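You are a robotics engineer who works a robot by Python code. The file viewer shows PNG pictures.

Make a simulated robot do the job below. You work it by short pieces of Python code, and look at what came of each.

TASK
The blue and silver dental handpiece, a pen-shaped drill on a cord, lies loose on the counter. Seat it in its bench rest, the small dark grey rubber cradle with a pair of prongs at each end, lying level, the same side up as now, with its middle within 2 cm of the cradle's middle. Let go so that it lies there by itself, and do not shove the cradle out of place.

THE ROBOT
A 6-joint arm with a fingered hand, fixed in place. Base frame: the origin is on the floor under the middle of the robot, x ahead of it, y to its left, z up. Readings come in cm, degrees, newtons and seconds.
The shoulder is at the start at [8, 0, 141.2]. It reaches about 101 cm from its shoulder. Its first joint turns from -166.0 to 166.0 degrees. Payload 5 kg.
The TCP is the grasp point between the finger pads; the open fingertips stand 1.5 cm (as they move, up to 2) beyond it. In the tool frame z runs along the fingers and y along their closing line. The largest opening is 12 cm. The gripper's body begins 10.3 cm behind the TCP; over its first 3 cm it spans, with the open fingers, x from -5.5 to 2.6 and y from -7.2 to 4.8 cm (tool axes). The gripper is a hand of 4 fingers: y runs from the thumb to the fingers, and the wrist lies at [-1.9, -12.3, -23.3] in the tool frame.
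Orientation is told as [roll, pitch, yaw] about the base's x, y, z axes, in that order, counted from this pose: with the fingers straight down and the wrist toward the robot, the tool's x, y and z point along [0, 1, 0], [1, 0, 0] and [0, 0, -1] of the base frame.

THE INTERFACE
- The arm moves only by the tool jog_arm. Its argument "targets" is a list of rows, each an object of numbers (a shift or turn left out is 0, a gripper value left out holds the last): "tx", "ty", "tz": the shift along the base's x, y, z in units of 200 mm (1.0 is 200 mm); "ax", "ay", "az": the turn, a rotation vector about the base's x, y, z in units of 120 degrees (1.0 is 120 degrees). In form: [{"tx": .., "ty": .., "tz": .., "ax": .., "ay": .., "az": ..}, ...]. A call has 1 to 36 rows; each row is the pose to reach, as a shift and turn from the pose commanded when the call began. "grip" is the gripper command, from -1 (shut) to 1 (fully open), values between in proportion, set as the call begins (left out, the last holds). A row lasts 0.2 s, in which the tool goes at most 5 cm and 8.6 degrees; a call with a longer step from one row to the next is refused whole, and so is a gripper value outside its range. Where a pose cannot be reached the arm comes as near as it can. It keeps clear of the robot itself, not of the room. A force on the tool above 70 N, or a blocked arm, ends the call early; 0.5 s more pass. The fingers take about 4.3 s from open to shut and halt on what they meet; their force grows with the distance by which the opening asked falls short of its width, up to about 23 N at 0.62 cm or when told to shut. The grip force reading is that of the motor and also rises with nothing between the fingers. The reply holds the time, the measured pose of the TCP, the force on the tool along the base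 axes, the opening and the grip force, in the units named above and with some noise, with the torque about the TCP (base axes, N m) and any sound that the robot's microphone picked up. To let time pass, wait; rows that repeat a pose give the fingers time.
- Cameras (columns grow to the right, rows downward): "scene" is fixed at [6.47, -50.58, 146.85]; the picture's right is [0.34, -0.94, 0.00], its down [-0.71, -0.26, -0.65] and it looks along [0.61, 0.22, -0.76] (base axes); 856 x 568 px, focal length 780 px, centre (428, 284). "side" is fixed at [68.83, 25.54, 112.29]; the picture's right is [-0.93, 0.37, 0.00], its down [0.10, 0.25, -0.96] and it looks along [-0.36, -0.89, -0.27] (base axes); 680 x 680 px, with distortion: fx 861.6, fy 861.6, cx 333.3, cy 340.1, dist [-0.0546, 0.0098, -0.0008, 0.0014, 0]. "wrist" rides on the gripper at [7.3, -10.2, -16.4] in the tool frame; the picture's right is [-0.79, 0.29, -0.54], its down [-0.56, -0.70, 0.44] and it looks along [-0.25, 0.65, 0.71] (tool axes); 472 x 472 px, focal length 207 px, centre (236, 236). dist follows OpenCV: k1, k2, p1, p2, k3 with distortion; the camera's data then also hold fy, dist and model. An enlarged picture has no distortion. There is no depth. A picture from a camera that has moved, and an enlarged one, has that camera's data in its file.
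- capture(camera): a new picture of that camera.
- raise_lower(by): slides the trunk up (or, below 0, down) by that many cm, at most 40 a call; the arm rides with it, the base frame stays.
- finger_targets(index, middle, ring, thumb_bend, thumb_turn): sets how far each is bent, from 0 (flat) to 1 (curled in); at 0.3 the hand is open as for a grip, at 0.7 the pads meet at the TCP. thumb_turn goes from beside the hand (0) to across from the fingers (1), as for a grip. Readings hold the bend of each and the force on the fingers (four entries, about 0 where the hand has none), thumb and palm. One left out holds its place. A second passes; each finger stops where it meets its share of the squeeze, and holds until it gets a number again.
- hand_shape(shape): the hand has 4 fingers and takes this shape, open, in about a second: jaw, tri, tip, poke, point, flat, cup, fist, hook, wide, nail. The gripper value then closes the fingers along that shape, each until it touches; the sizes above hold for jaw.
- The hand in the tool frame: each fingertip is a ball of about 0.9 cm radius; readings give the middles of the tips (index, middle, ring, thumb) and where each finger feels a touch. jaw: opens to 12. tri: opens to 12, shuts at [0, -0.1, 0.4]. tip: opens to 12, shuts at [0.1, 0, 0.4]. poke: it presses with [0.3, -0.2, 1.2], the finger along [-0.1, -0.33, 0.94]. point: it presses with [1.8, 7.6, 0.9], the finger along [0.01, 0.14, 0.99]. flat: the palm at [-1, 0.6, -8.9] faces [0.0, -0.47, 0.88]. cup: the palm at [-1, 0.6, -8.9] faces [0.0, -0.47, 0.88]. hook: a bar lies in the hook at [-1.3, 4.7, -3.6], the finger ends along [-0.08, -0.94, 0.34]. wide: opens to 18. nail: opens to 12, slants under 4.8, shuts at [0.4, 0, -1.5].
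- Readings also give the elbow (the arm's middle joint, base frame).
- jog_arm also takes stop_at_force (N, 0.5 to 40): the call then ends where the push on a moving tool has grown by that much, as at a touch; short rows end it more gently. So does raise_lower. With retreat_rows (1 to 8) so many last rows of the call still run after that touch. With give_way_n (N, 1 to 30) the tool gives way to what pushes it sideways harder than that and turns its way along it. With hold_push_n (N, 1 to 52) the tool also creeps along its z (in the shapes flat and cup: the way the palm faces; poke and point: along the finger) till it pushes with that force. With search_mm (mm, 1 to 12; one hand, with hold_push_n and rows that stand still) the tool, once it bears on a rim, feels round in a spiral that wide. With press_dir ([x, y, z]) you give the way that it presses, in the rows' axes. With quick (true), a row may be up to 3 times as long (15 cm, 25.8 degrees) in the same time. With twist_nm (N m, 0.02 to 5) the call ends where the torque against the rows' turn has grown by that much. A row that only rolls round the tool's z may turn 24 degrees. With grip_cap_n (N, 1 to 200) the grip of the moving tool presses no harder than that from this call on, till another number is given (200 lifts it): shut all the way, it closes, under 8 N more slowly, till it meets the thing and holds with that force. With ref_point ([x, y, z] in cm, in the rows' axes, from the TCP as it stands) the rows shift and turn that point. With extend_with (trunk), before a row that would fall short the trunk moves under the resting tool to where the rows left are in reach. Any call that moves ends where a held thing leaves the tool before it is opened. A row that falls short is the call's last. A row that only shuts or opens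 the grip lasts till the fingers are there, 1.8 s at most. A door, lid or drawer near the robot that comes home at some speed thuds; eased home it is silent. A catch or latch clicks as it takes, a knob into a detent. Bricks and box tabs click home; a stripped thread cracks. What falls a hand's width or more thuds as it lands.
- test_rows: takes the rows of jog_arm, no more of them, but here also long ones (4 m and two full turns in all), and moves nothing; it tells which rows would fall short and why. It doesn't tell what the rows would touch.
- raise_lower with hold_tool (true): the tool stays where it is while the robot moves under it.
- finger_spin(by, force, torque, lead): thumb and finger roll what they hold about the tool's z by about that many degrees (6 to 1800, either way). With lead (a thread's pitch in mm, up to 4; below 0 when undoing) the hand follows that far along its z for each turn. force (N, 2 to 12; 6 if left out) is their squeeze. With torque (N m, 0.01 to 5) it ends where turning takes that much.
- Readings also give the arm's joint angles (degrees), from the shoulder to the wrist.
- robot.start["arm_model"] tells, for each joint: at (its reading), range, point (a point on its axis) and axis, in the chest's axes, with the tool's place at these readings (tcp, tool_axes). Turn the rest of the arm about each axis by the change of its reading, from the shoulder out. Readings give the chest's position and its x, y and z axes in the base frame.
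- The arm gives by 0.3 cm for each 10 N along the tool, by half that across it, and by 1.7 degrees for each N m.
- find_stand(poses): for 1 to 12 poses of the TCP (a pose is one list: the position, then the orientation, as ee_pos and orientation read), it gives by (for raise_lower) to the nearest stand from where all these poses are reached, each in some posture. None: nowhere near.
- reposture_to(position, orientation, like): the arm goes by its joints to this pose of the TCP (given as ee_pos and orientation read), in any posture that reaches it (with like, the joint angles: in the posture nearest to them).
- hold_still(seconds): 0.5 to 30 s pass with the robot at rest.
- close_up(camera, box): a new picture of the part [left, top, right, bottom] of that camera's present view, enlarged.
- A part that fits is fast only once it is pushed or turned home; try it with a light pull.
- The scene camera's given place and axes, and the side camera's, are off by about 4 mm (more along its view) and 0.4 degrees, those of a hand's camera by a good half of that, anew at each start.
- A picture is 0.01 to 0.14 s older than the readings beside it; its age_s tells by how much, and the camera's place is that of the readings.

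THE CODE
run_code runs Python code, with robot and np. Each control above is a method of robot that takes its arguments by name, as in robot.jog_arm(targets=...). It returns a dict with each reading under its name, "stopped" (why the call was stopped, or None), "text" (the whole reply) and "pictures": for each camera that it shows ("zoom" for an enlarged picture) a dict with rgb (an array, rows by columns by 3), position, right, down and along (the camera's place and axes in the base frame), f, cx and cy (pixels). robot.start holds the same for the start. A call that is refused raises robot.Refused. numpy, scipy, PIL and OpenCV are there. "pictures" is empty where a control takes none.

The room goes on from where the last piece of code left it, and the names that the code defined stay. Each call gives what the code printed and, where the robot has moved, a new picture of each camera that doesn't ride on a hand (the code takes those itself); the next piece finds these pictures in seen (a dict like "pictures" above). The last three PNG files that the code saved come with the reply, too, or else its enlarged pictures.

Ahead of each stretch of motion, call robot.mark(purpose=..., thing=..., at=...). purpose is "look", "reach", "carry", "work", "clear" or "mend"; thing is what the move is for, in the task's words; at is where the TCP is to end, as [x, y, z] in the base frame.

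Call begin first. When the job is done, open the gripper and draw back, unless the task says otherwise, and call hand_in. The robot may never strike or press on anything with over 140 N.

Request:
begin()

```text
The code runs in /workdir/runs/start0.
t: 0.0
ee_pos: [39.18, -31.75, 103.0]
orientation: [0.0, 0.1, 0.0]
ft_force: [-0.1, -0.2, -0.1]
torque: [-0.04, 0.01, 0.02]
finger_gap: 11.93
grasp_force: 0.1
shape: jaw
bend: [0.3, 0.3, 0.3, 0.3, 0.97]
finger forces: [0.0, 0.0, 0.0, 0.0, 0.0, 0.1]
fingertips: [[0.81, 6.77, 0.38], [-1.44, 6.99, 0.52], [-3.6, 6.93, 0.01], [-0.02, -6.94, 0.13]]
joint angles: [60.7, 14.3, 0.0, 125.8, 35.4, -115.1, -38.2]
elbow: [14.51, -12.09, 102.94]
trunk travel left (down, up): [-69.1, 14.9]
chest position: [-0.04, -0.0, 141.24]
chest axes: [[1.0, 0.0002, 0.0], [-0.0002, 1.0, 0.0001], [0.0, -0.0001, 1.0]]
at 0 s; pictures: scene, side
```

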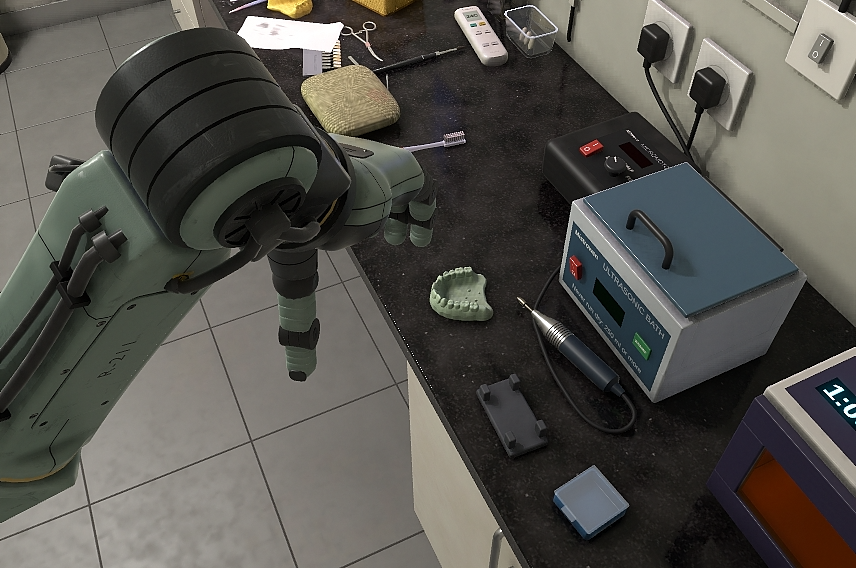

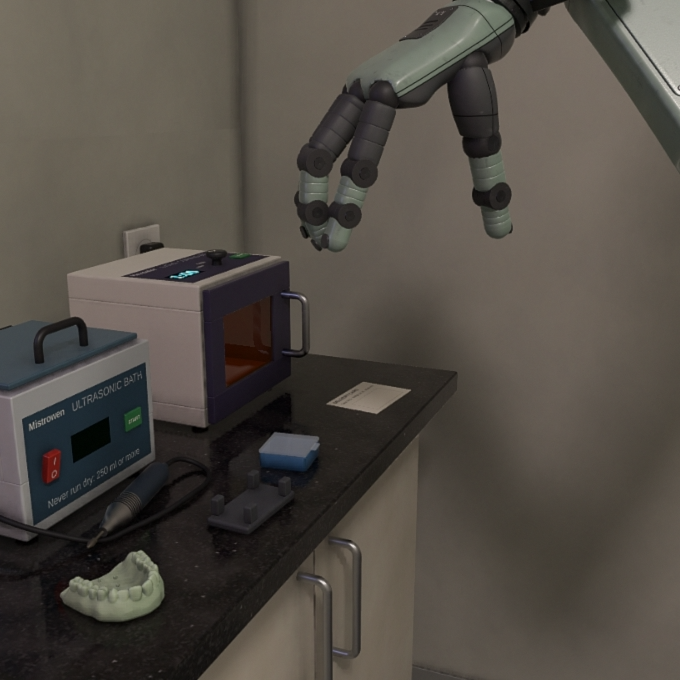

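```python
from PIL import Image
import json
print(robot.start.keys())
print(robot.start['arm_model'])
for k,v in robot.start['pictures'].items():
    print(k,{a:b for a,b in v.items() if a!='rgb'})
z1=robot.close_up(camera='scene',box=[460,270,660,470])['pictures']['zoom']
z2=robot.close_up(camera='side',box=[70,400,310,600])['pictures']['zoom']
w0=robot.capture(camera='wrist')['pictures']['wrist']
for n,z in (('z1',z1),('z2',z2),('w0',w0)):
    print({a:b for a,b in z.items() if a!='rgb'}, z['rgb'].shape)
    Image.fromarray(z['rgb']).save(n+'.png')
```

```text
dict_keys(['stopped', 'text', 't', 'ee_pos', 'orientation', 'ft_force', 'torque', 'finger_gap', 'grasp_force', 'shape', 'bend', 'finger forces', 'fingertips', 'joint angles', 'elbow', 'trunk travel left (down, up)', 'chest position', 'chest axes', 'pictures', 'arm_model'])
{'at': [60.73, 14.31, 0.0, 125.82, 35.43, -115.13, -38.16], 'range': [[-164.0, 164.0], [-66.0, 124.0], [0.0, 0.0], [2.0, 147.0], [-164.0, 164.0], [-115.0, 115.0], [-172.0, 172.0]], 'point': [[7.99, 0.02, 10.51], [7.99, 0.02, 0.01], [9.47, -2.62, -11.83], [14.75, -12.04, -38.48], [19.61, -20.71, -32.61], [26.85, -33.63, -14.87], [31.06, -33.64, -20.46]], 'axis': [[0.0, -0.0001, -1.0], [-0.8723, -0.4889, 0.0], [0.0, 0.0, 0.0], [-0.8723, -0.4889, 0.0], [0.3133, -0.5591, 0.7676], [-0.4933, -0.7865, -0.3715], [0.6016, -0.0001, -0.7988]], 'slides': [False, False, False, False, False, False, False], 'tcp': [39.14, -31.7, -38.17], 'tool_axes': [[-0.0002, 1.0, -0.0003], [1.0, 0.0002, -0.0002], [-0.0002, -0.0003, -1.0]]}
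scene {'position': array([  6.47, -50.58, 146.85]), 'right': array([ 0.3409, -0.9401,  0.    ]), 'down': array([-0.713 , -0.2586, -0.6517]), 'along': array([ 0.6126,  0.2222, -0.7585]), 'f': 780.3, 'cx': 428.0, 'cy': 284.0, 'age_s': 0.077}
wrist {'position': array([ 28.91, -24.37, 119.35]), 'right': array([ 0.2871, -0.7892,  0.543 ]), 'down': array([-0.6998, -0.5598, -0.4437]), 'along': array([ 0.654 , -0.2526, -0.713 ]), 'f': 206.9, 'cx': 236.0, 'cy': 236.0, 'age_s': 0.033}
side {'position': array([ 68.83,  25.54, 112.29]), 'right': array([-0.9287,  0.3708,  0.    ]), 'down': array([ 0.0996,  0.2495, -0.9632]), 'along': array([-0.3571, -0.8946, -0.2686]), 'f': 861.6, 'cx': 333.3, 'cy': 340.1, 'fy': 861.6, 'dist': array([-0.0546,  0.0098, -0.0008,  0.0014,  0.    ]), 'model': 'radial', 'age_s': 0.093}
{'position': array([  6.47, -50.58, 146.85]), 'right': array([ 0.3409, -0.9401,  0.    ]), 'down': array([-0.713 , -0.2586, -0.6517]), 'along': array([ 0.6126,  0.2222, -0.7585]), 'f': 2216.0, 'cx': 53.1, 'cy': 39.8, 'age_s': 0.077} (568, 856, 3)
{'position': array([ 68.83,  25.54, 112.29]), 'right': array([-0.9287,  0.3708,  0.    ]), 'down': array([ 0.0996,  0.2495, -0.9632]), 'along': array([-0.3571, -0.8946, -0.2686]), 'f': 2409.0, 'cx': 745.1, 'cy': -111.6, 'age_s': 0.093} (680, 680, 3)
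{'position': array([ 28.91, -24.37, 119.35]), 'right': array([ 0.2871, -0.7892,  0.543 ]), 'down': array([-0.6998, -0.5598, -0.4437]), 'along': array([ 0.654 , -0.2526, -0.713 ]), 'f': 206.9, 'cx': 236.0, 'cy': 236.0, 'age_s': 0.033} (472, 472, 3)
at 0 s; pictures: z1.png, z2.png, w0.png
```

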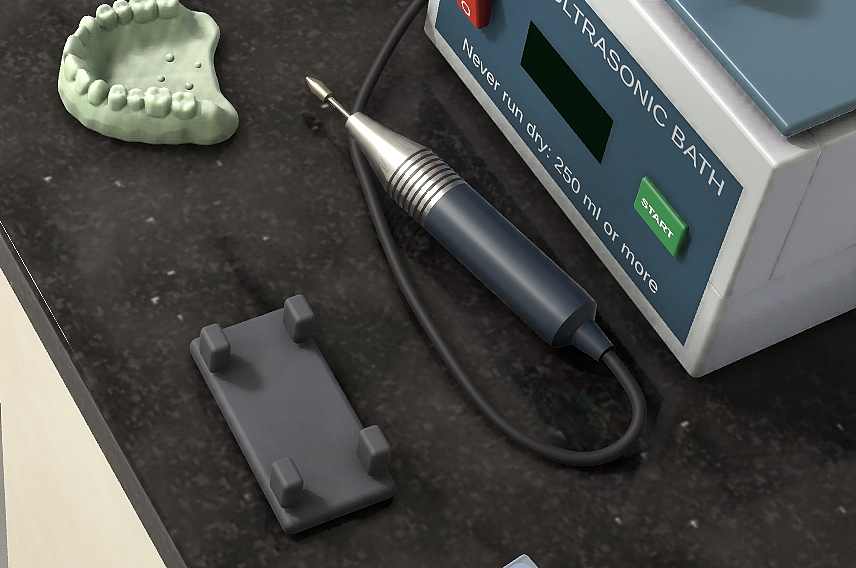

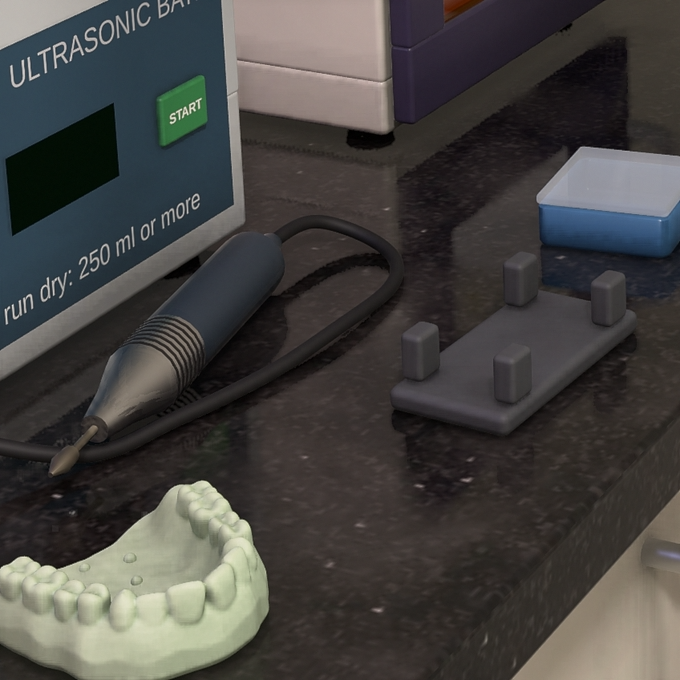

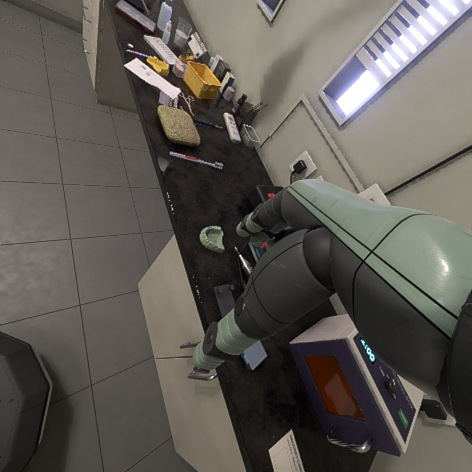

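```python
def ray(c,u,v):
    d=np.array(c['along'])+np.array(c['right'])*(u-c['cx'])/c['f']+np.array(c['down'])*(v-c['cy'])/c['f']
    return np.array(c['position'],float),d/np.linalg.norm(d)
def tri(*obs):
    A=np.zeros((3,3));b=np.zeros(3);rs=[]
    for c,u,v in obs:
        o,d=ray(c,u,v);M=np.eye(3)-np.outer(d,d);A+=M;b+=M@o;rs.append((o,M))
    p=np.linalg.solve(A,b)
    return p,[float(np.linalg.norm(M@(p-o))) for o,M in rs]
def onz(c,u,v,z):
    o,d=ray(c,u,v);return o+d*(z-o[2])/d[2]
def proj(c,p):
    q=np.array(p)-c['position'];w=q@c['along']
    return np.array([c['cx']+c['f']*(q@c['right'])/w,c['cy']+c['f']*(q@c['down'])/w]).T
np.set_printoptions(precision=2,suppress=True)
P={'burtip':((306,78),(51,476)),'nose':((351,119),(94,428)),'prongA':((297,301),(420,327)),'prongB':((213,330),(512,348)),'prongC':((373,433),(521,257)),'prongD':((285,465),(608,276)),'start':((658,218),(185,110)),'bathcorner':((695,377),(244,224))}
for k,(a,b) in P.items():
    print(k,*tri((z1,*a),(z2,*b)))
z3=robot.close_up(camera='scene',box=[500,280,650,420])['pictures']['zoom']
z4=robot.close_up(camera='side',box=[75,440,215,560])['pictures']['zoom']
z5=robot.close_up(camera='side',box=[195,450,305,550])['pictures']['zoom']
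for n,z in (('z3',z3),('z4',z4),('z5',z5)):
    Image.fromarray((255*(z['rgb']/255.)**0.7).astype('uint8')).save(n+'.png')
```

```text
burtip [ 64.33 -40.53  77.01] [0.11215046433291011, 0.11215046433290307]
nose [ 62.81 -42.82  77.1 ] [0.10535313473541522, 0.10535313473542135]
prongA [ 52.64 -43.29  78.43] [0.18117525168920928, 0.18117525168920123]
prongB [ 50.36 -40.74  78.45] [0.18180052337584943, 0.18180052337585653]
prongC [ 48.14 -47.31  78.42] [0.22143780510430752, 0.22143780510432173]
prongD [ 45.88 -44.75  78.41] [0.20058409604987767, 0.2005840960498782]
start [ 57.85 -54.92  82.38] [0.13596710868485656, 0.13596710868487583]
bathcorner [ 55.63 -57.83  76.59] [0.19340500284198914, 0.19340500284201467]
at 0 s; pictures: z3.png, z4.png, z5.png
```

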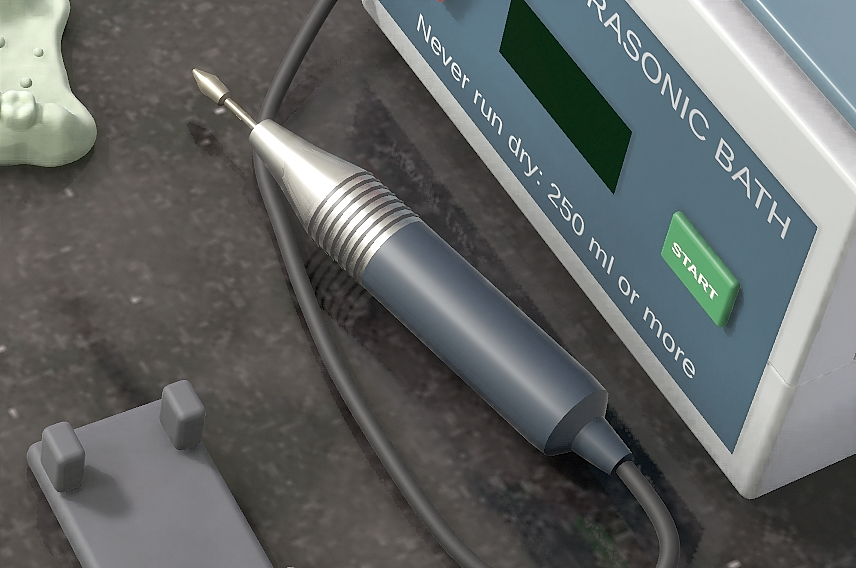

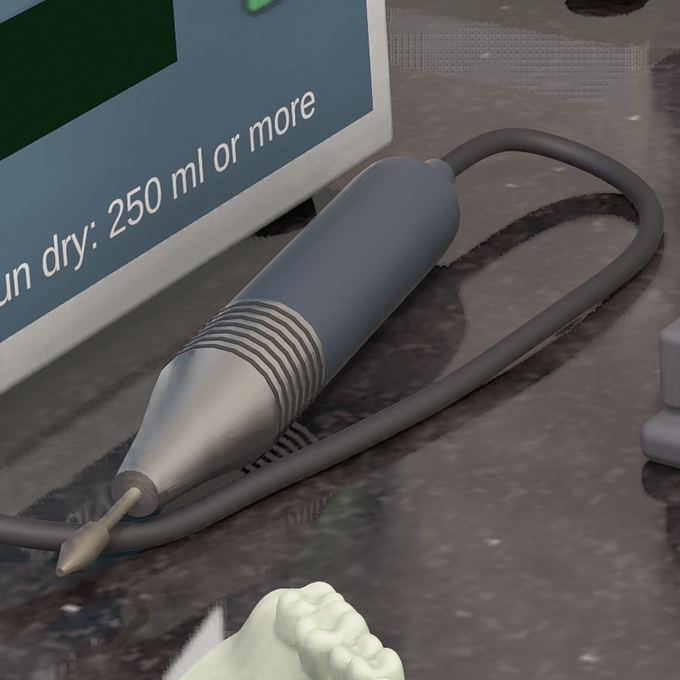

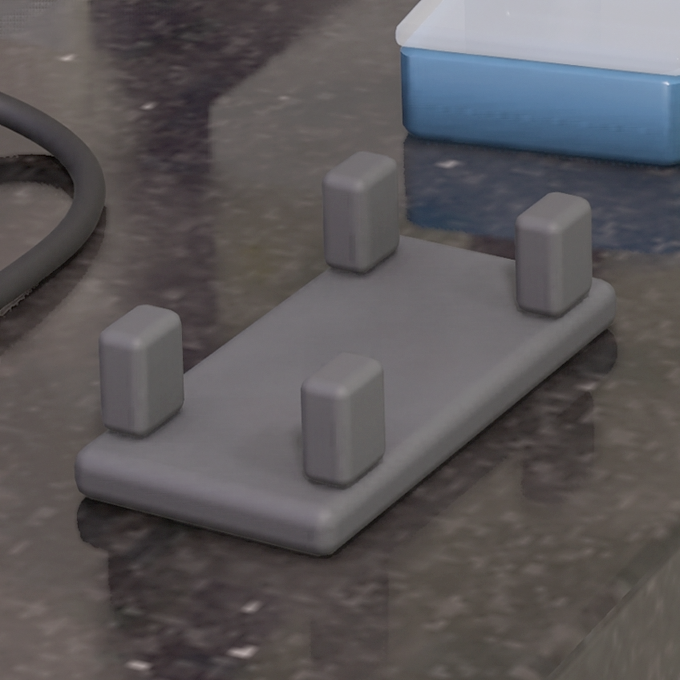

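```python
P={'burtip':((195,71),(61,572)),'nose':((258,131),(135,493)),'tail':((622,463),(441,170)),'bathcorner':((751,499),(393,143)),'labelcorner':((733,455),(374,110)),'dispcorner':((615,194),(177,61))}
for k,(a,b) in P.items():
    print(k,*tri((z3,*a),(z4,*b)))
for nm,uv in {'ringL':(360,280),'ringR':(420,219),'endL':(545,452),'endR':(606,391),'coneL':(311,231),'coneR':(368,172)}.items():
    print(nm,onz(z3,*uv,77.1))
sc=robot.start['pictures']['scene'];sd=robot.start['pictures']['side']
print('cord')
for uv in [(420,5),(385,55),(360,110),(358,160),(378,225),(410,295),(460,375),(510,432),(570,458),(620,448),(640,412),(625,378)]:
    print(onz(z1,*uv,76.1))
z6=robot.close_up(camera='scene',box=[520,130,830,420])['pictures']['zoom']
z7=robot.close_up(camera='side',box=[0,300,260,560])['pictures']['zoom']
z8=robot.close_up(camera='scene',box=[460,365,570,465])['pictures']['zoom']
for n,z in (('z6',z6),('z7',z7),('z8',z8)):
    Image.fromarray((255*(z['rgb']/255.)**0.7).astype('uint8')).save(n+'.png')
```

```text
burtip [ 64.33 -40.59  77.02] [0.11892079800228565, 0.11892079800229571]
nose [ 62.8  -42.86  77.06] [0.10361145828069095, 0.10361145828070568]
tail [ 55.14 -54.52  77.24] [0.17587914836943558, 0.17587914836944987]
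bathcorner [ 55.59 -57.88  76.59] [0.2196110718391183, 0.21961107183913475]
labelcorner [ 56.03 -57.13  77.7 ] [0.17310888873659774, 0.17310888873658908]
dispcorner [ 60.5  -52.59  81.23] [0.14848000326515587, 0.14848000326515534]
ringL [ 58.82 -46.83  77.1 ]
ringR [ 61.41 -47.89  77.1 ]
endL [ 55.09 -52.66  77.1 ]
endR [ 57.52 -53.78  77.1 ]
coneL [ 59.98 -45.17  77.1 ]
coneR [ 62.52 -46.15  77.1 ]
cord
[ 70.79 -43.9   76.1 ]
[ 67.56 -43.2   76.1 ]
[ 64.33 -42.97  76.1 ]
[ 61.8  -43.55  76.1 ]
[ 58.95 -45.12  76.1 ]
[ 56.16 -47.1   76.1 ]
[ 53.3  -49.72  76.1 ]
[ 51.54 -51.99  76.1 ]
[ 51.22 -54.26  76.1 ]
[ 52.25 -55.89  76.1 ]
[ 54.  -56.3  76.1]
[ 55.27 -55.52  76.1 ]
at 0 s; pictures: z6.png, z7.png, z8.png
```

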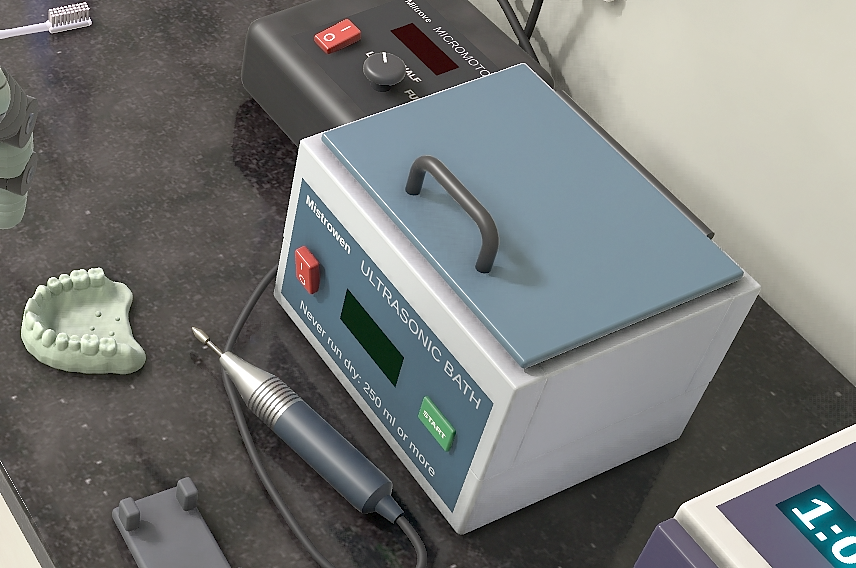

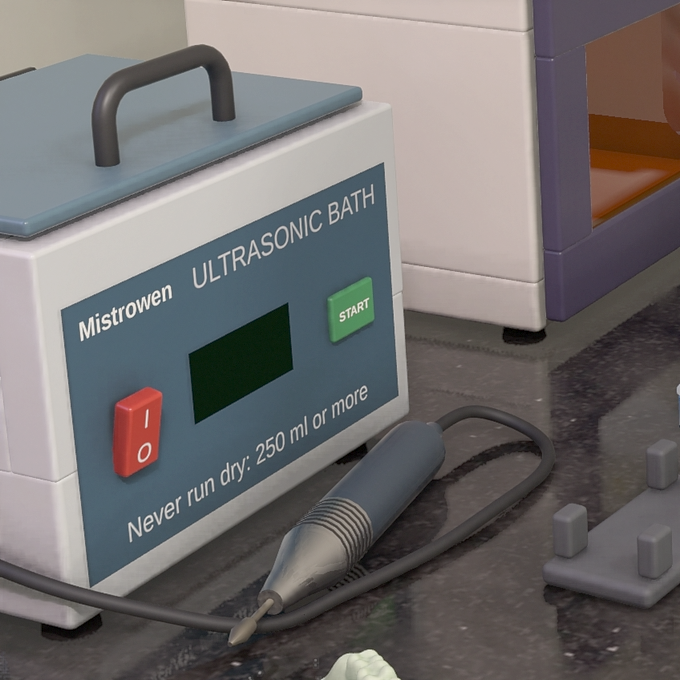

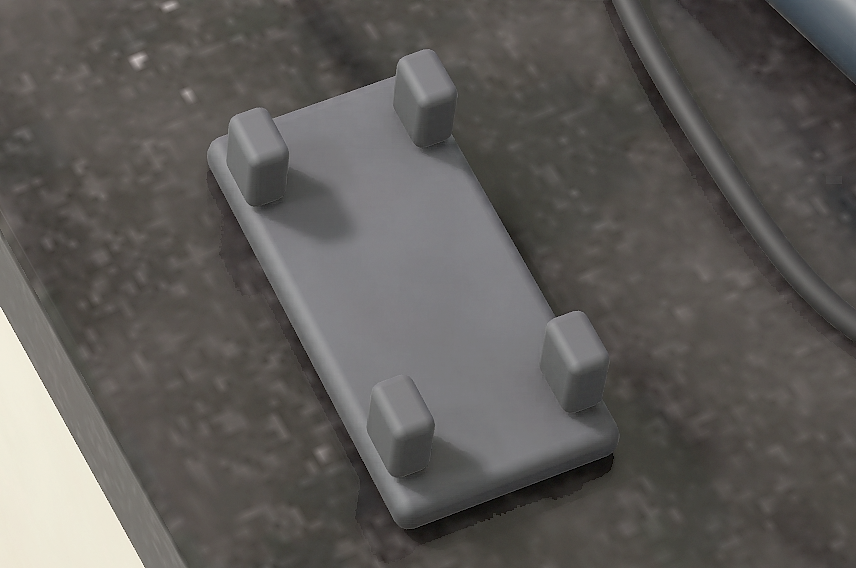

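```python
P={'topL':((302,141),(36,254)),'topR':((519,389),(391,104)),'lidL':((323,135),(27,226)),'lidR':((526,362),(360,90)),'botL':((275,293),(73,628)),'botR':((460,533),(408,415)),'labTL':((302,178),(62,309)),'labTR':((496,404),(384,163)),'labBL':((281,290),(90,586)),'labBR':((452,513),(398,396)),'red':((305,270),(140,432)),'start':((435,423),(353,310)),'hL':((413,191),(107,162)),'hR':((484,268),(224,118))}
B={}
for k,(a,b) in P.items():
    B[k],e=tri((z6,*a),(z7,*b));print(k,B[k],e)
P={'A':((424,72),(141,322)),'B':((256,131),(343,370)),'C':((576,337),(361,168)),'D':((400,402),(554,208)),'nearcorner':((208,150),(326,525)),'farcorner':((403,515),(614,295))}
C={}
for k,(a,b) in P.items():
    C[k],e=tri((z8,*a),(z5,*b));print(k,C[k],e)
cc=np.mean([C[k] for k in 'ABCD'],0);ca=(C['A']+C['B']-C['C']-C['D'])/2
print(cc,ca,np.degrees(np.arctan2(ca[1],ca[0])),np.linalg.norm(C['A']-C['B']),np.linalg.norm(C['C']-C['D']))
d=B['labTL']-B['labTR'];print(np.degrees(np.arctan2(d[1],d[0])))
h1=robot.close_up(camera='side',box=[270,0,560,290])['pictures']['zoom']
h2=robot.close_up(camera='scene',box=[200,110,470,400])['pictures']['zoom']
for n,z in (('h1',h1),('h2',h2)):
    Image.fromarray((255*(z['rgb']/255.)**0.7).astype('uint8')).save(n+'.png')
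```

```text
topL [ 68.8  -44.37  89.46] [0.08937792320362822, 0.08937792320362936]
topR [ 55.54 -57.8   89.49] [0.1636962413588323, 0.16369624135884708]
lidL [ 68.98 -45.4   90.07] [0.09068184300815295, 0.09068184300815875]
lidR [ 56.68 -57.8   90.17] [0.16829845598786153, 0.1682984559878858]
botL [ 68.96 -44.45  76.6 ] [0.18041302394418776, 0.18041302394417014]
botR [ 55.67 -57.78  76.58] [0.22728811961029285, 0.22728811961029544]
labTL [ 68.2  -44.82  87.38] [0.06704731363030732, 0.06704731363033736]
labTR [ 56.05 -57.14  87.36] [0.17309676982702316, 0.17309676982704666]
labBL [ 68.29 -44.84  77.78] [0.15884040527029622, 0.15884040527029228]
labBR [ 56.07 -57.09  77.7 ] [0.15547764029101835, 0.15547764029098804]
red [ 66.21 -46.15  82.32] [0.11011967738945995, 0.11011967738945354]
start [ 57.9  -54.9   82.38] [0.17117537512608033, 0.17117537512608735]
hL [ 66.22 -50.75  90.3 ] [0.04527071268901672, 0.04527071268897714]
hR [ 61.97 -55.03  90.31] [0.1053919429187186, 0.10539194291872497]
A [ 52.58 -43.38  78.28] [0.1499788356307565, 0.14997883563077366]
B [ 50.3  -40.84  78.27] [0.1526771493453587, 0.1526771493453586]
C [ 48.09 -47.42  78.27] [0.17588763552474224, 0.1758876355247218]
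D [ 45.79 -44.86  78.28] [0.15946220606691672, 0.159462206066933]
nearcorner [ 50.84 -39.87  76.4 ] [0.10656583447643542, 0.10656583447644456]
farcorner [ 44.69 -45.36  76.43] [0.18047602804917973, 0.1804760280491733]
[ 49.19 -44.12  78.28] [4.5  4.03 0.  ] 41.821738848297066 3.416905969472119 3.4387636376389206
45.418647119525026
at 0 s; pictures: h1.png, h2.png
```

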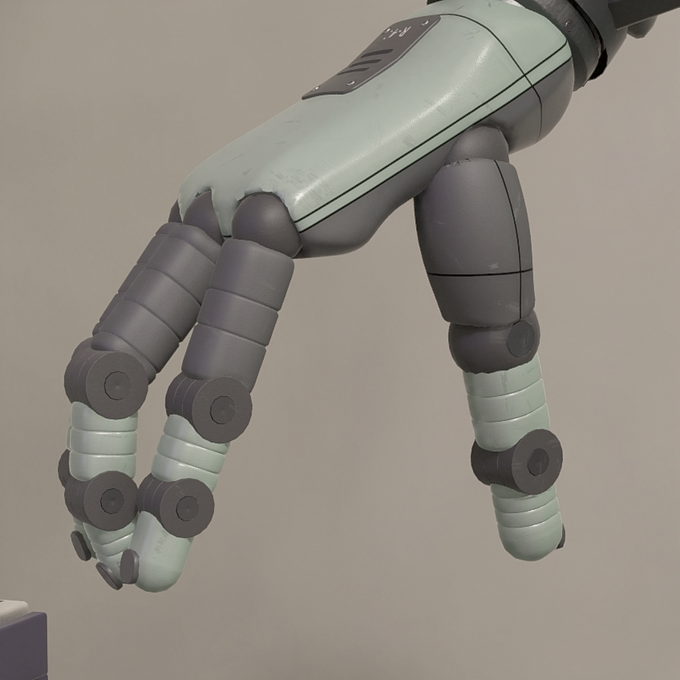

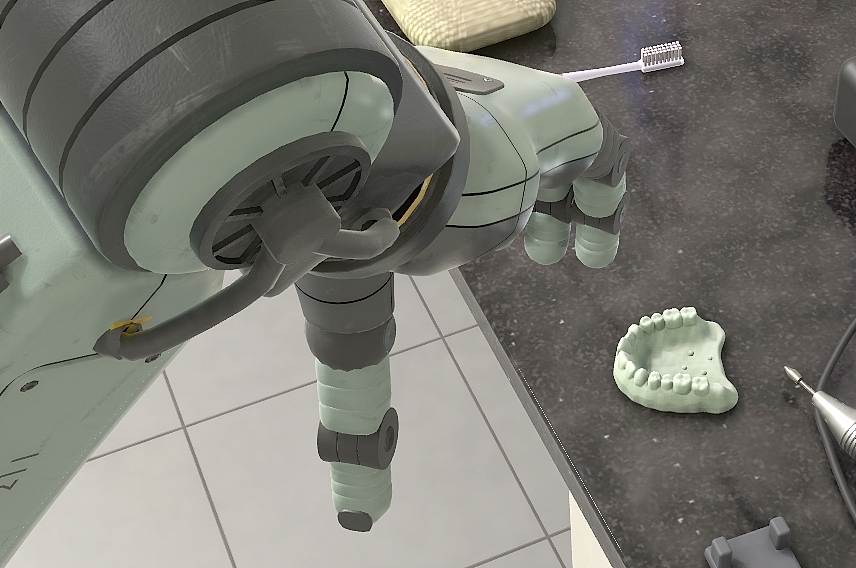

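```python
h3=robot.close_up(camera='side',box=[275,70,465,260])['pictures']['zoom']
h4=robot.close_up(camera='wrist',box=[190,170,310,290])['pictures']['zoom']
h5=robot.close_up(camera='scene',box=[340,150,480,260])['pictures']['zoom']
for n,z in (('h3',h3),('h4',h4),('h5',h5)):
    Image.fromarray((255*(z['rgb']/255.)**0.7).astype('uint8')).save(n+'.png')
from scipy.spatial.transform import Rotation as Rot
R0=np.array([[0,1,0],[1,0,0],[0,0,-1.]]).T
def Rof(o): return Rot.from_euler('xyz',o,degrees=True).as_matrix()@R0
s=robot.start
R=Rof(s['orientation']);p=np.array(s['ee_pos'])
for t in s['fingertips']:
    w=p+R@np.array(t);print(w,proj(h3,w),proj(h5,w),proj(h1,w),proj(h2,w))
```

```text
[ 45.95 -30.94 102.61] [224.61 612.87] [196.2  406.76] [158.98 566.63] [487.04 232.64]
[ 46.17 -33.19 102.47] [173.89 604.28] [337.52 439.22] [125.9  561.02] [540.64 244.96]
[ 46.11 -35.35 102.98] [139.79 565.6 ] [467.72 453.22] [103.66 535.8 ] [590.03 250.26]
[ 32.24 -31.77 102.88] [792.16 558.07] [-151.55 1101.17] [529.16 530.89] [355.13 496.04]
at 0 s; pictures: h3.png, h4.png, h5.png
```

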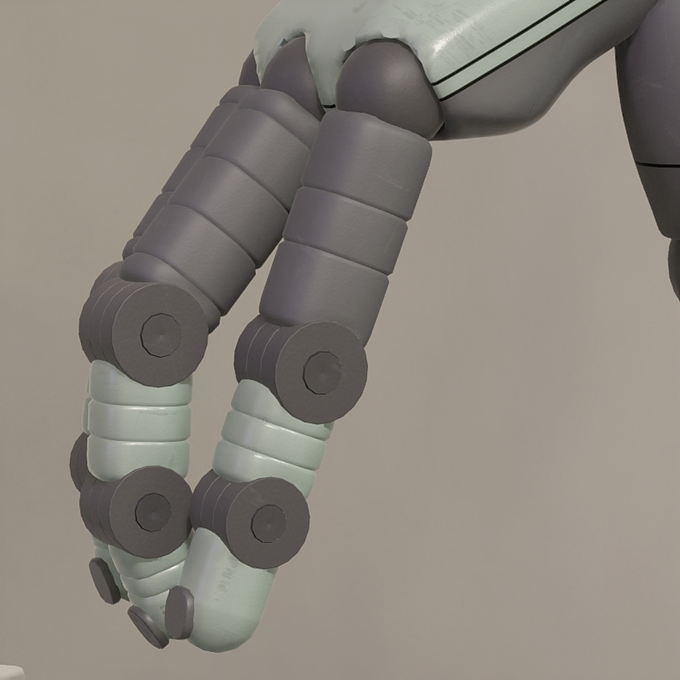

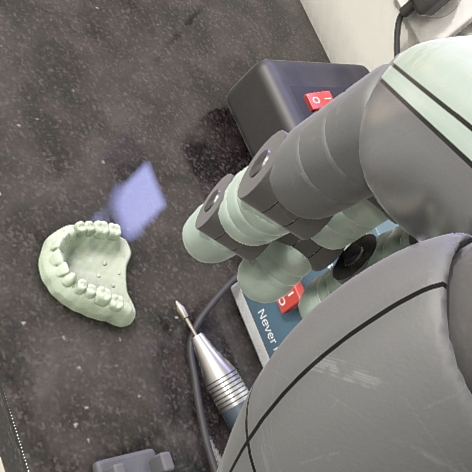

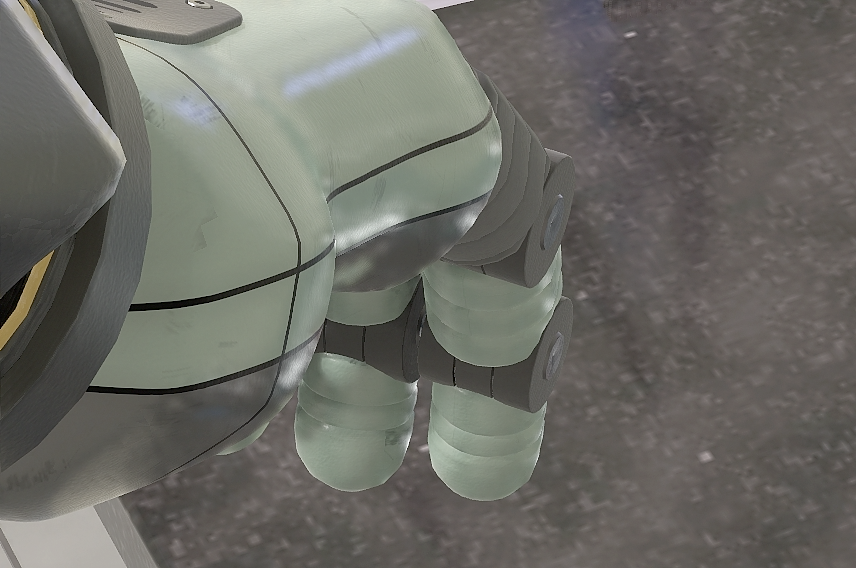

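```python
def ontool(c,u,v,x,p,R):
    o,d=ray(c,u,v);o=R.T@(o-p);d=R.T@d
    return o+d*(x-o[0])/d[0]
for nm,uv,x in [('iMCP',(390,92),1.3),('iPIP',(301,368),1.0),('iDIP',(250,520),0.9),('itip',(222,610),0.81),('mMCP',(312,85),-1.2),('mPIP',(143,331),-1.3),('mDIP',(136,510),-1.4),('mtip',(171,603),-1.44)]:
    print(nm,ontool(h3,*uv,x,p,R))
for nm,uv,x in [('tCMC',(470,160),0.8),('tMCP',(493,338),0.5),('tIP',(516,460),0.2),('ttip',(529,530),0)]:
    print(nm,ontool(h1,*uv,x,p,R))
# cord in 3D: intersect curves
from scipy.interpolate import splprep,splev
def curve(pts,n=300):
    tck,_=splprep(np.array(pts,float).T,s=0,k=3);return np.array(splev(np.linspace(0,1,n),tck)).T
cs=curve([(420,5),(385,55),(360,110),(358,160),(378,225),(410,295),(460,375),(510,432),(570,458),(620,448),(640,412),(625,378),(607,354)],25)
cd=curve([(0,447),(50,453),(100,450),(150,429),(200,406),(250,380),(300,352),(350,320),(385,292),(396,265),(380,243),(350,228),(315,221),(290,229),(276,240)])
for uv in cs:
    e=np.array([tri((z1,*uv),(z2,*q))[0] for q in cd])
    sg=[]
    o1,d1=ray(z1,*uv)
    for q in cd:
        o2,d2=ray(z2,*q);n=np.cross(d1,d2);sg.append((o2-o1)@n/np.linalg.norm(n))
    sg=np.array(sg)
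    o2,d2=ray(z2,94,428);o1,d1=ray(z1,351,119);n=np.cross(d1,d2);off=np.sign((o2-o1)@n)*0.3
    idx=np.where(np.diff(np.sign(sg-off))!=0)[0]
    print(uv,e[idx])
```

```text
iMCP [ 1.3   3.51 -9.65]
iPIP [ 1.    5.23 -4.42]
iDIP [ 0.9   6.27 -1.46]
itip [0.81 6.83 0.32]
mMCP [-1.2   4.07 -9.8 ]
mPIP [-1.3   7.69 -5.05]
mDIP [-1.4   7.83 -1.47]
mtip [-1.44  7.06  0.49]
tCMC [  0.8   -3.61 -11.65]
tMCP [ 0.5  -4.89 -6.24]
tIP [ 0.2  -6.15 -2.28]
ttip [-0.   -6.91  0.09]
[420.   5.] []
[403.02  28.78] []
[385.96  53.5 ] []
[371.09  79.52] [[ 65.29 -43.03  76.84]]
[360.69 107.2 ] [[ 64.04 -42.96  76.45]]
[356.66 136.61] [[ 62.7  -43.16  76.19]]
[359.   166.28] [[ 61.18 -43.65  76.31]]
[366.55 194.93] [[ 59.86 -44.3   76.36]
 [ 55.61 -44.78  81.92]]
[377.09 222.79] [[ 58.68 -45.03  76.35]
 [ 54.82 -45.42  81.5 ]]
[388.63 250.21] [[ 57.58 -45.78  76.34]
 [ 54.18 -46.08  80.97]]
[400.98 277.14] [[ 56.48 -46.53  76.37]
 [ 53.61 -46.76  80.41]]
[414.53 303.39] [[ 55.52 -47.31  76.33]
 [ 53.07 -47.46  79.82]]
[429.43 328.91] [[ 54.61 -48.12  76.3 ]
 [ 52.59 -48.2   79.18]]
[445.48 353.86] [[ 53.76 -48.94  76.26]
 [ 52.2  -48.99  78.55]]
[462.42 378.42] [[ 53.   -49.78  76.16]
 [ 51.86 -49.79  77.84]]
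[480.39 402.31] [[ 52.2  -50.63  76.17]
 [ 51.64 -50.63  77.02]]
[500.58 423.99] []
[524.26 441.77] []
[551.53 453.96] [[ 52.12 -53.62  74.34]
 [ 51.   -53.53  76.06]]
[581.49 458.87] [[ 53.01 -54.77  73.21]
 [ 51.09 -54.59  76.21]]
[611.03 453.3 ] [[ 54.48 -55.86  71.87]
 [ 51.55 -55.54  76.4 ]]
[633.67 432.88] [[ 56.52 -56.63  70.6 ]
 [ 52.45 -56.12  76.73]]
[639.11 404.43] [[ 58.32 -56.65  69.96]
 [ 53.48 -56.07  77.04]]
[624.77 377.69] [[ 59.23 -55.86  70.14]
 [ 54.37 -55.37  77.17]]
[607. 354.] [[ 59.92 -54.97  70.41]]
at 0 s; pictures: none, as the robot has not moved
```

```python
nose=np.array([62.8,-42.86,77.08]);tail=np.array([55.14,-54.52,77.2])
ax=(nose-tail);ax[2]=0;ax/=np.linalg.norm(ax)
G=nose-6.2*ax;G[2]=77.15
print(G,np.degrees(np.arctan2(ax[1],ax[0])))
robot.mark(purpose='reach',thing='dental handpiece',at=[float(G[0]),float(G[1]),77.9])
r=robot.hand_shape(shape='tip')
print(r['text'])
def save(z,n,g=0.7):
    Image.fromarray((255*(z['rgb']/255.)**g).astype('uint8')).save(n+'.png')
def zoom(cam,box,n=None):
    z=robot.close_up(camera=cam,box=[int(round(b)) for b in box])['pictures']['zoom']
    if n: save(z,n)
    return z
h1=zoom('side',[270,0,560,290],'h1')
```

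```text
[ 59.4  -48.04  77.15] 56.6972141510201
t: 0.9
ee_pos: [39.17, -31.76, 103.01]
orientation: [0.0, 0.1, 0.0]
ft_force: [0.9, -0.4, -0.4]
torque: [0.02, -0.01, 0.04]
finger_gap: 11.61
grasp_force: 0.0
shape: tip
bend: [0.32, 0.9, 0.94, 0.3, 0.97]
finger forces: [0.0, 0.0, 0.0, 0.1, 0.1, 0.0]
fingertips: [[0.09, 6.42, 0.46], [-1.21, -0.42, -4.99], [-3.24, -0.93, -6.29], [-0.05, -7.03, 0.22]]
joint angles: [60.7, 14.3, 0.0, 125.8, 35.4, -115.1, -38.1]
elbow: [14.91, -12.32, 102.62]
trunk travel left (down, up): [-69.1, 14.9]
chest position: [-0.05, -0.0, 141.24]
chest axes: [[1.0, -0.0001, 0.0], [0.0001, 1.0, 0.0001], [0.0, -0.0001, 1.0]]
at 1 s; pictures: scene, side, h1.png
```

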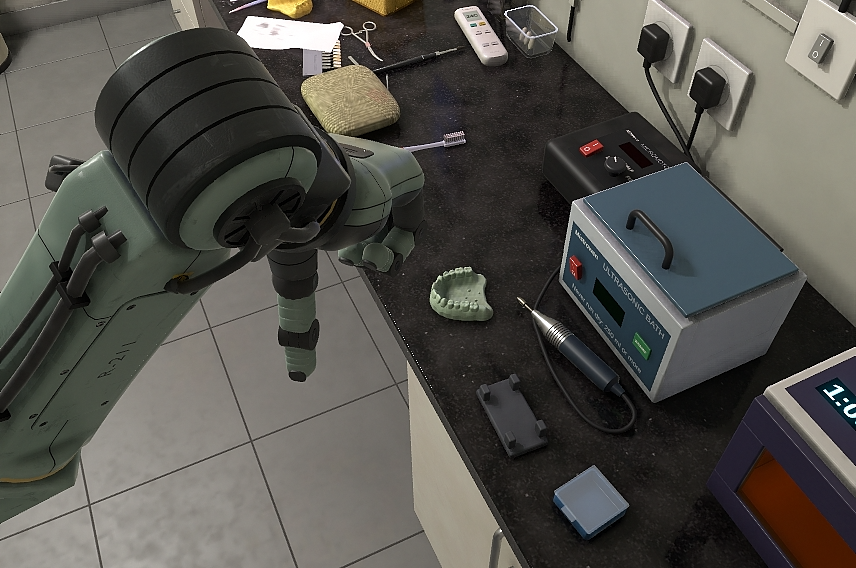

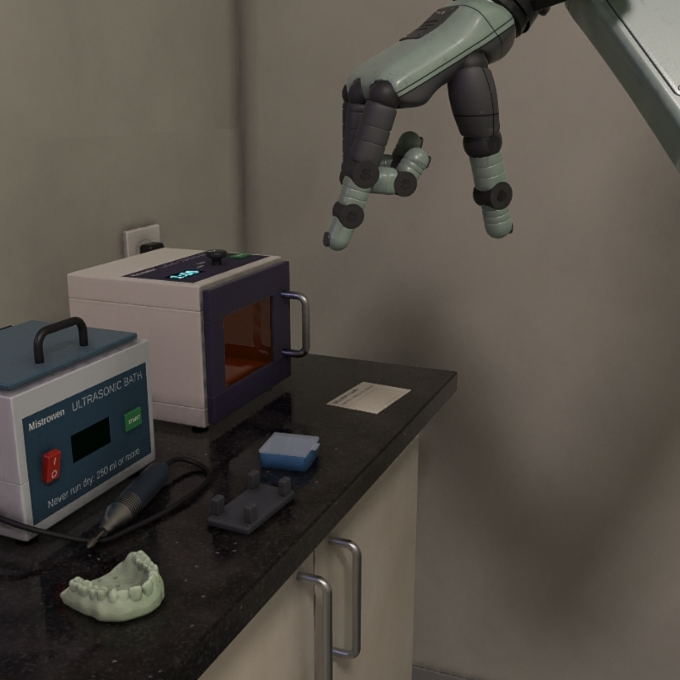

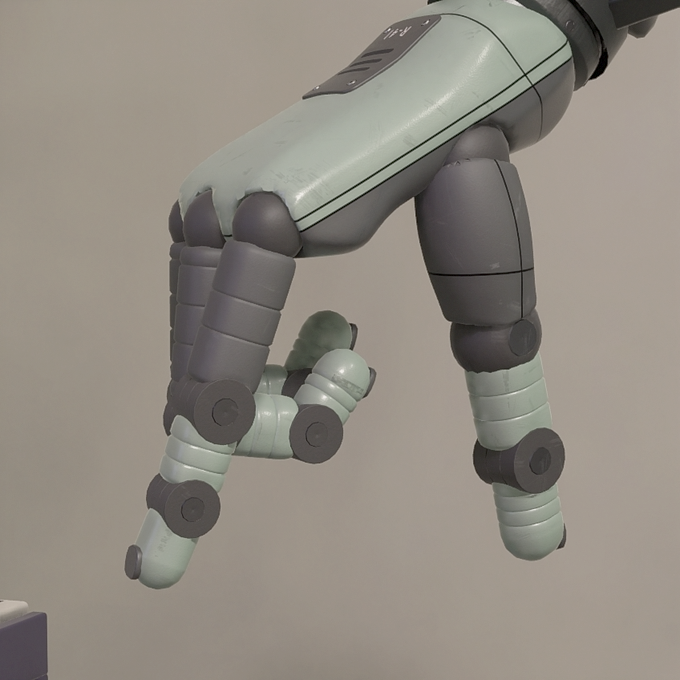

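```python
rr=robot.capture(camera='wrist');print(rr['text'])
h3=zoom('side',[300,70,490,260],'h3')
h5=zoom('scene',[320,150,470,290],'h5')
R=Rof(r['orientation']);p=np.array(r['ee_pos'])
for t in r['fingertips']:
    w=p+R@np.array(t);print(w,proj(h3,w),proj(h5,w))
def Rg(yaw,tilt): return Rot.from_euler('xyz',[0,-tilt,yaw],degrees=True).as_matrix()@R0
print(Rg(-33.3,20))
for tilt in (15,20,25,30):
    print(tilt,robot.find_stand(poses=[[59.4,-48.0,77.9,0,-tilt,-33.3],[49.2,-44.1,78.6,0,-tilt,-48.2],[49.2,-44.1,85,0,-tilt,-48.2]])['text'])
```

```text
taken
[ 45.59 -31.67 102.54] [138.15 610.  ] [334.29 343.62]
[ 38.76 -32.97 108.  ] [416.76 323.31] [231.52 409.25]
[ 38.25 -35.   109.3 ] [396.27 255.29] [327.13 407.09]
[ 32.14 -31.81 102.8 ] [705.27 561.31] [ 33.66 873.27]
[[ 0.55  0.79  0.29]
 [ 0.84 -0.52 -0.19]
 [ 0.    0.34 -0.94]]
15 by: -20.0
20 by: -20.0
25 by: -20.0
30 by: -20.0
at 1 s; pictures: scene, side, h3.png, h5.png
```

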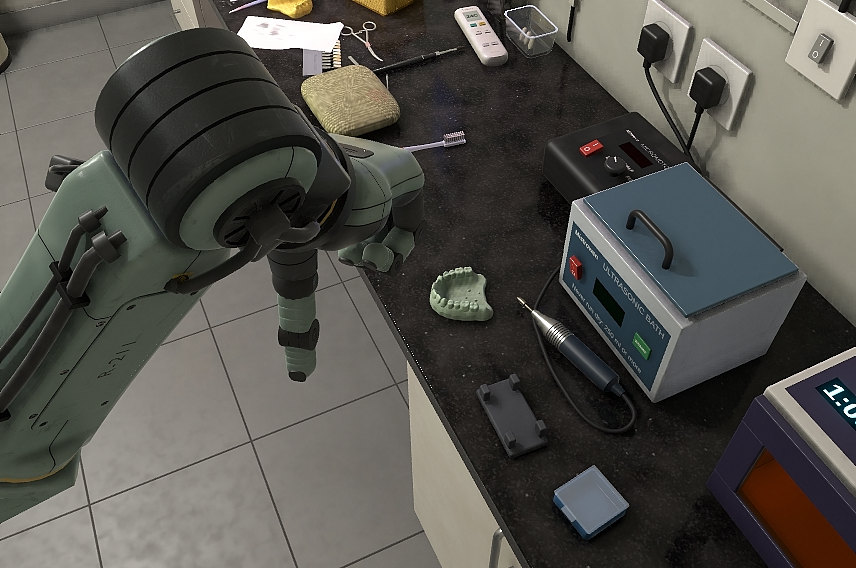

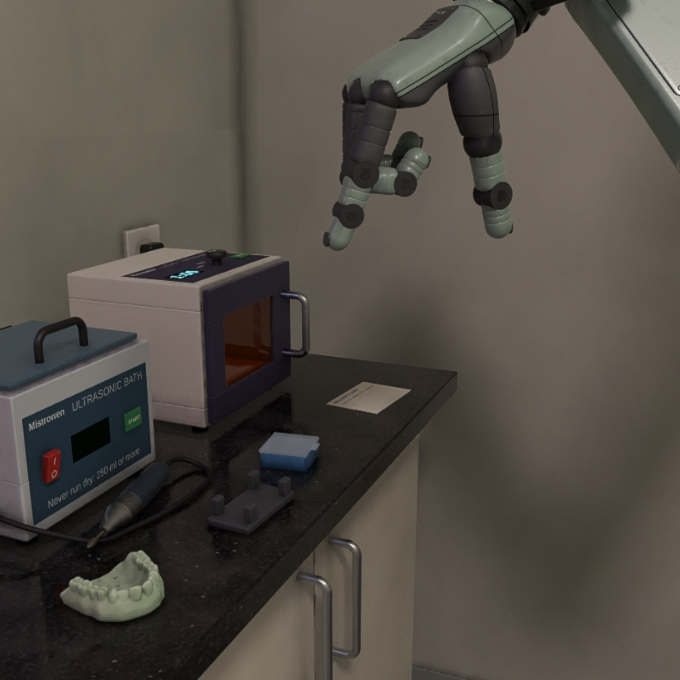

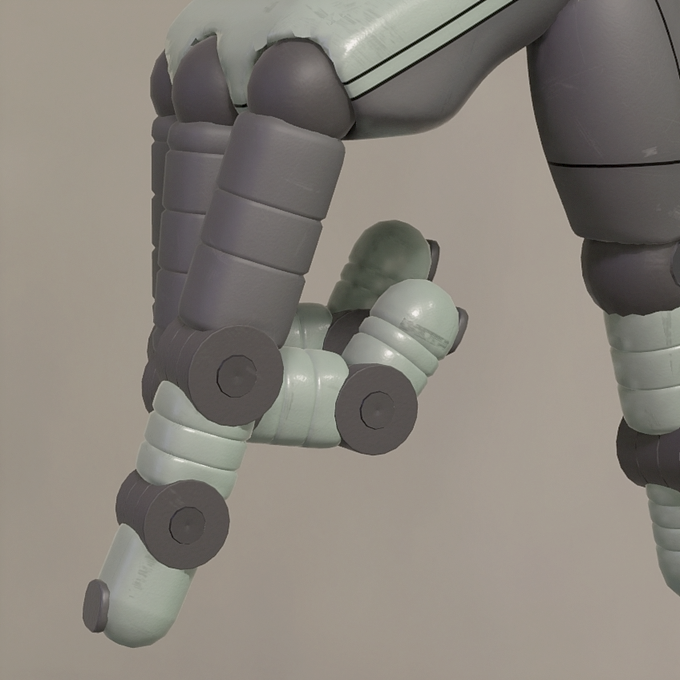

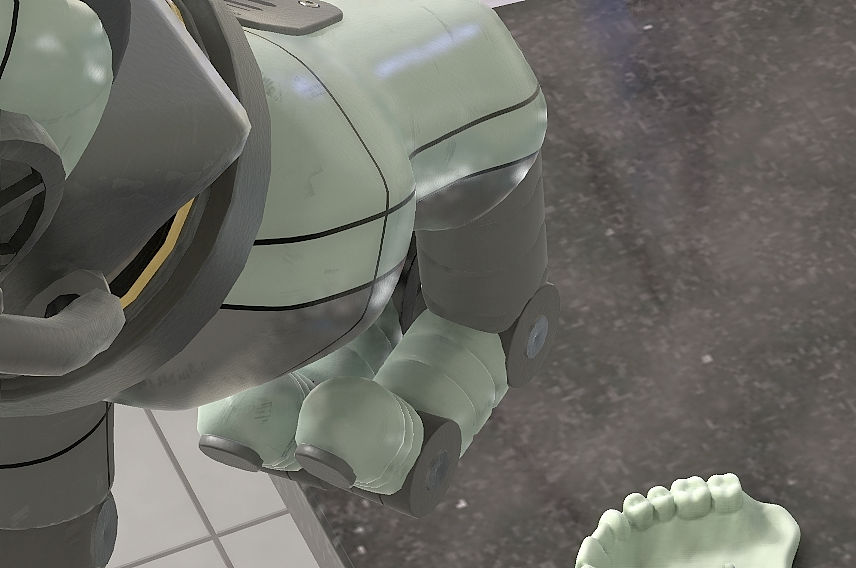

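```python
print('ringPIP face',ontool(h5,537-16,337+6,-4.5,p,R),'ringDIP',ontool(h5,437-16,470+6,-4.3,p,R))
print('ring outer',ontool(h3,147,350,-3.6,p,R),ontool(h3,152,130,-3.6,p,R),'mid outer',ontool(h3,142,385,-2.2,p,R),ontool(h3,166,140,-1.4,p,R),'mDIP',ontool(h3,376,410,-0.3,p,R))
cmd_p=np.array([39.17,-31.75,103.01]);cmd_R=R0.copy()
def rows_of(poses,p0=None,Rr=None):
    p0=cmd_p if p0 is None else p0;Rr=cmd_R if Rr is None else Rr
    out=[]
    for q,Q in poses:
        t=(np.array(q)-p0)/20;a=np.degrees(Rot.from_matrix(Q@Rr.T).as_rotvec())/120
        out.append(dict(tx=float(t[0]),ty=float(t[1]),tz=float(t[2]),ax=float(a[0]),ay=float(a[1]),az=float(a[2])))
    return out
for tilt in (15,20,25,30):
    Q=Rg(-33.3,tilt);g=np.array([59.4,-48.0,77.9])
    print(tilt,robot.test_rows(targets=rows_of([(g-12*Q[:,2],Q),(g-6*Q[:,2],Q),(g,Q),(g-6*Q[:,2],Q),([49.2,-44.1,84],Rg(-48.2,tilt)),([49.2,-44.1,78.5],Rg(-48.2,tilt))]))['text'])
wn=np.array([-np.sin(np.radians(45.3)),np.cos(np.radians(45.3)),0]);w0p=np.array([56.06,-57.11,0])
def wall(x): return (np.array(x)-w0p)@wn
print('axis to wall',wall(G))
pts={'iPIP':((-0.4,4.2,-4.3),1.0),'mPIP':((-2.2,4.4,-3.85),1.0),'rPIP':((-4.4,3.6,-4.5),1.0),'mMCP':((-1.3,4.05,-9.8),1.1),'rMCP':((-3.7,3.6,-10),1.1)}
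for tilt in (10,15,20,25,30):
  for yc in (0,0.6,1.2):
    Q=Rg(-33.3,tilt);o=G-Q@np.array([0,yc,0.4+2.05*np.sin(np.radians(max(tilt-3,0)))*0])
    print(tilt,yc,{k:round(float(wall(o+Q@np.array(v))-rad),2) for k,(v,rad) in pts.items()})
```

```text
ringPIP face [-4.5   4.61 -2.89] ringDIP [-4.3   0.29 -3.74]
ring outer [-3.6   4.73 -4.43] [-3.6   4.62 -8.91] mid outer [-2.2   5.41 -3.83] [-1.4   5.22 -8.73] mDIP [-0.3   0.95 -3.32]
15 every row is in reach
fingertips at the last pose, as now bent (base frame): [[53.5, -48.7, 79.6], [47.2, -43.6, 83.2], [45.0, -44.4, 84.3], [44.7, -39.1, 76.5]]
20 every row is in reach
fingertips at the last pose, as now bent (base frame): [[53.4, -48.6, 80.2], [46.9, -43.3, 83.0], [44.7, -44.0, 84.1], [44.8, -39.2, 75.9]]
25 every row is in reach
fingertips at the last pose, as now bent (base frame): [[53.3, -48.5, 80.7], [46.6, -43.0, 82.8], [44.4, -43.7, 83.8], [45.0, -39.4, 75.3]]
30 every row is in reach
fingertips at the last pose, as now bent (base frame): [[53.1, -48.3, 81.2], [46.4, -42.7, 82.6], [44.1, -43.3, 83.5], [45.2, -39.6, 74.8]]
axis to wall 4.007406062704328
10 0 {'iPIP': -0.33, 'mPIP': -0.95, 'rPIP': -0.5, 'mMCP': 0.48, 'rMCP': 0.47}
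10 0.6 {'iPIP': 0.25, 'mPIP': -0.37, 'rPIP': 0.08, 'mMCP': 1.06, 'rMCP': 1.05}
10 1.2 {'iPIP': 0.83, 'mPIP': 0.21, 'rPIP': 0.65, 'mMCP': 1.64, 'rMCP': 1.63}
15 0 {'iPIP': 0.14, 'mPIP': -0.52, 'rPIP': -0.03, 'mMCP': 1.4, 'rMCP': 1.41}
15 0.6 {'iPIP': 0.71, 'mPIP': 0.05, 'rPIP': 0.54, 'mMCP': 1.97, 'rMCP': 1.97}
15 1.2 {'iPIP': 1.28, 'mPIP': 0.62, 'rPIP': 1.11, 'mMCP': 2.54, 'rMCP': 2.54}
20 0 {'iPIP': 0.64, 'mPIP': -0.06, 'rPIP': 0.46, 'mMCP': 2.34, 'rMCP': 2.35}
20 0.6 {'iPIP': 1.19, 'mPIP': 0.5, 'rPIP': 1.02, 'mMCP': 2.89, 'rMCP': 2.9}
20 1.2 {'iPIP': 1.74, 'mPIP': 1.05, 'rPIP': 1.57, 'mMCP': 3.44, 'rMCP': 3.45}
25 0 {'iPIP': 1.14, 'mPIP': 0.42, 'rPIP': 0.97, 'mMCP': 3.28, 'rMCP': 3.29}
25 0.6 {'iPIP': 1.68, 'mPIP': 0.96, 'rPIP': 1.5, 'mMCP': 3.81, 'rMCP': 3.82}
25 1.2 {'iPIP': 2.21, 'mPIP': 1.49, 'rPIP': 2.04, 'mMCP': 4.34, 'rMCP': 4.35}
30 0 {'iPIP': 1.67, 'mPIP': 0.92, 'rPIP': 1.48, 'mMCP': 4.21, 'rMCP': 4.22}
30 0.6 {'iPIP': 2.18, 'mPIP': 1.43, 'rPIP': 1.99, 'mMCP': 4.72, 'rMCP': 4.73}
30 1.2 {'iPIP': 2.69, 'mPIP': 1.94, 'rPIP': 2.5, 'mMCP': 5.23, 'rMCP': 5.24}
at 1 s; pictures: scene, side
```

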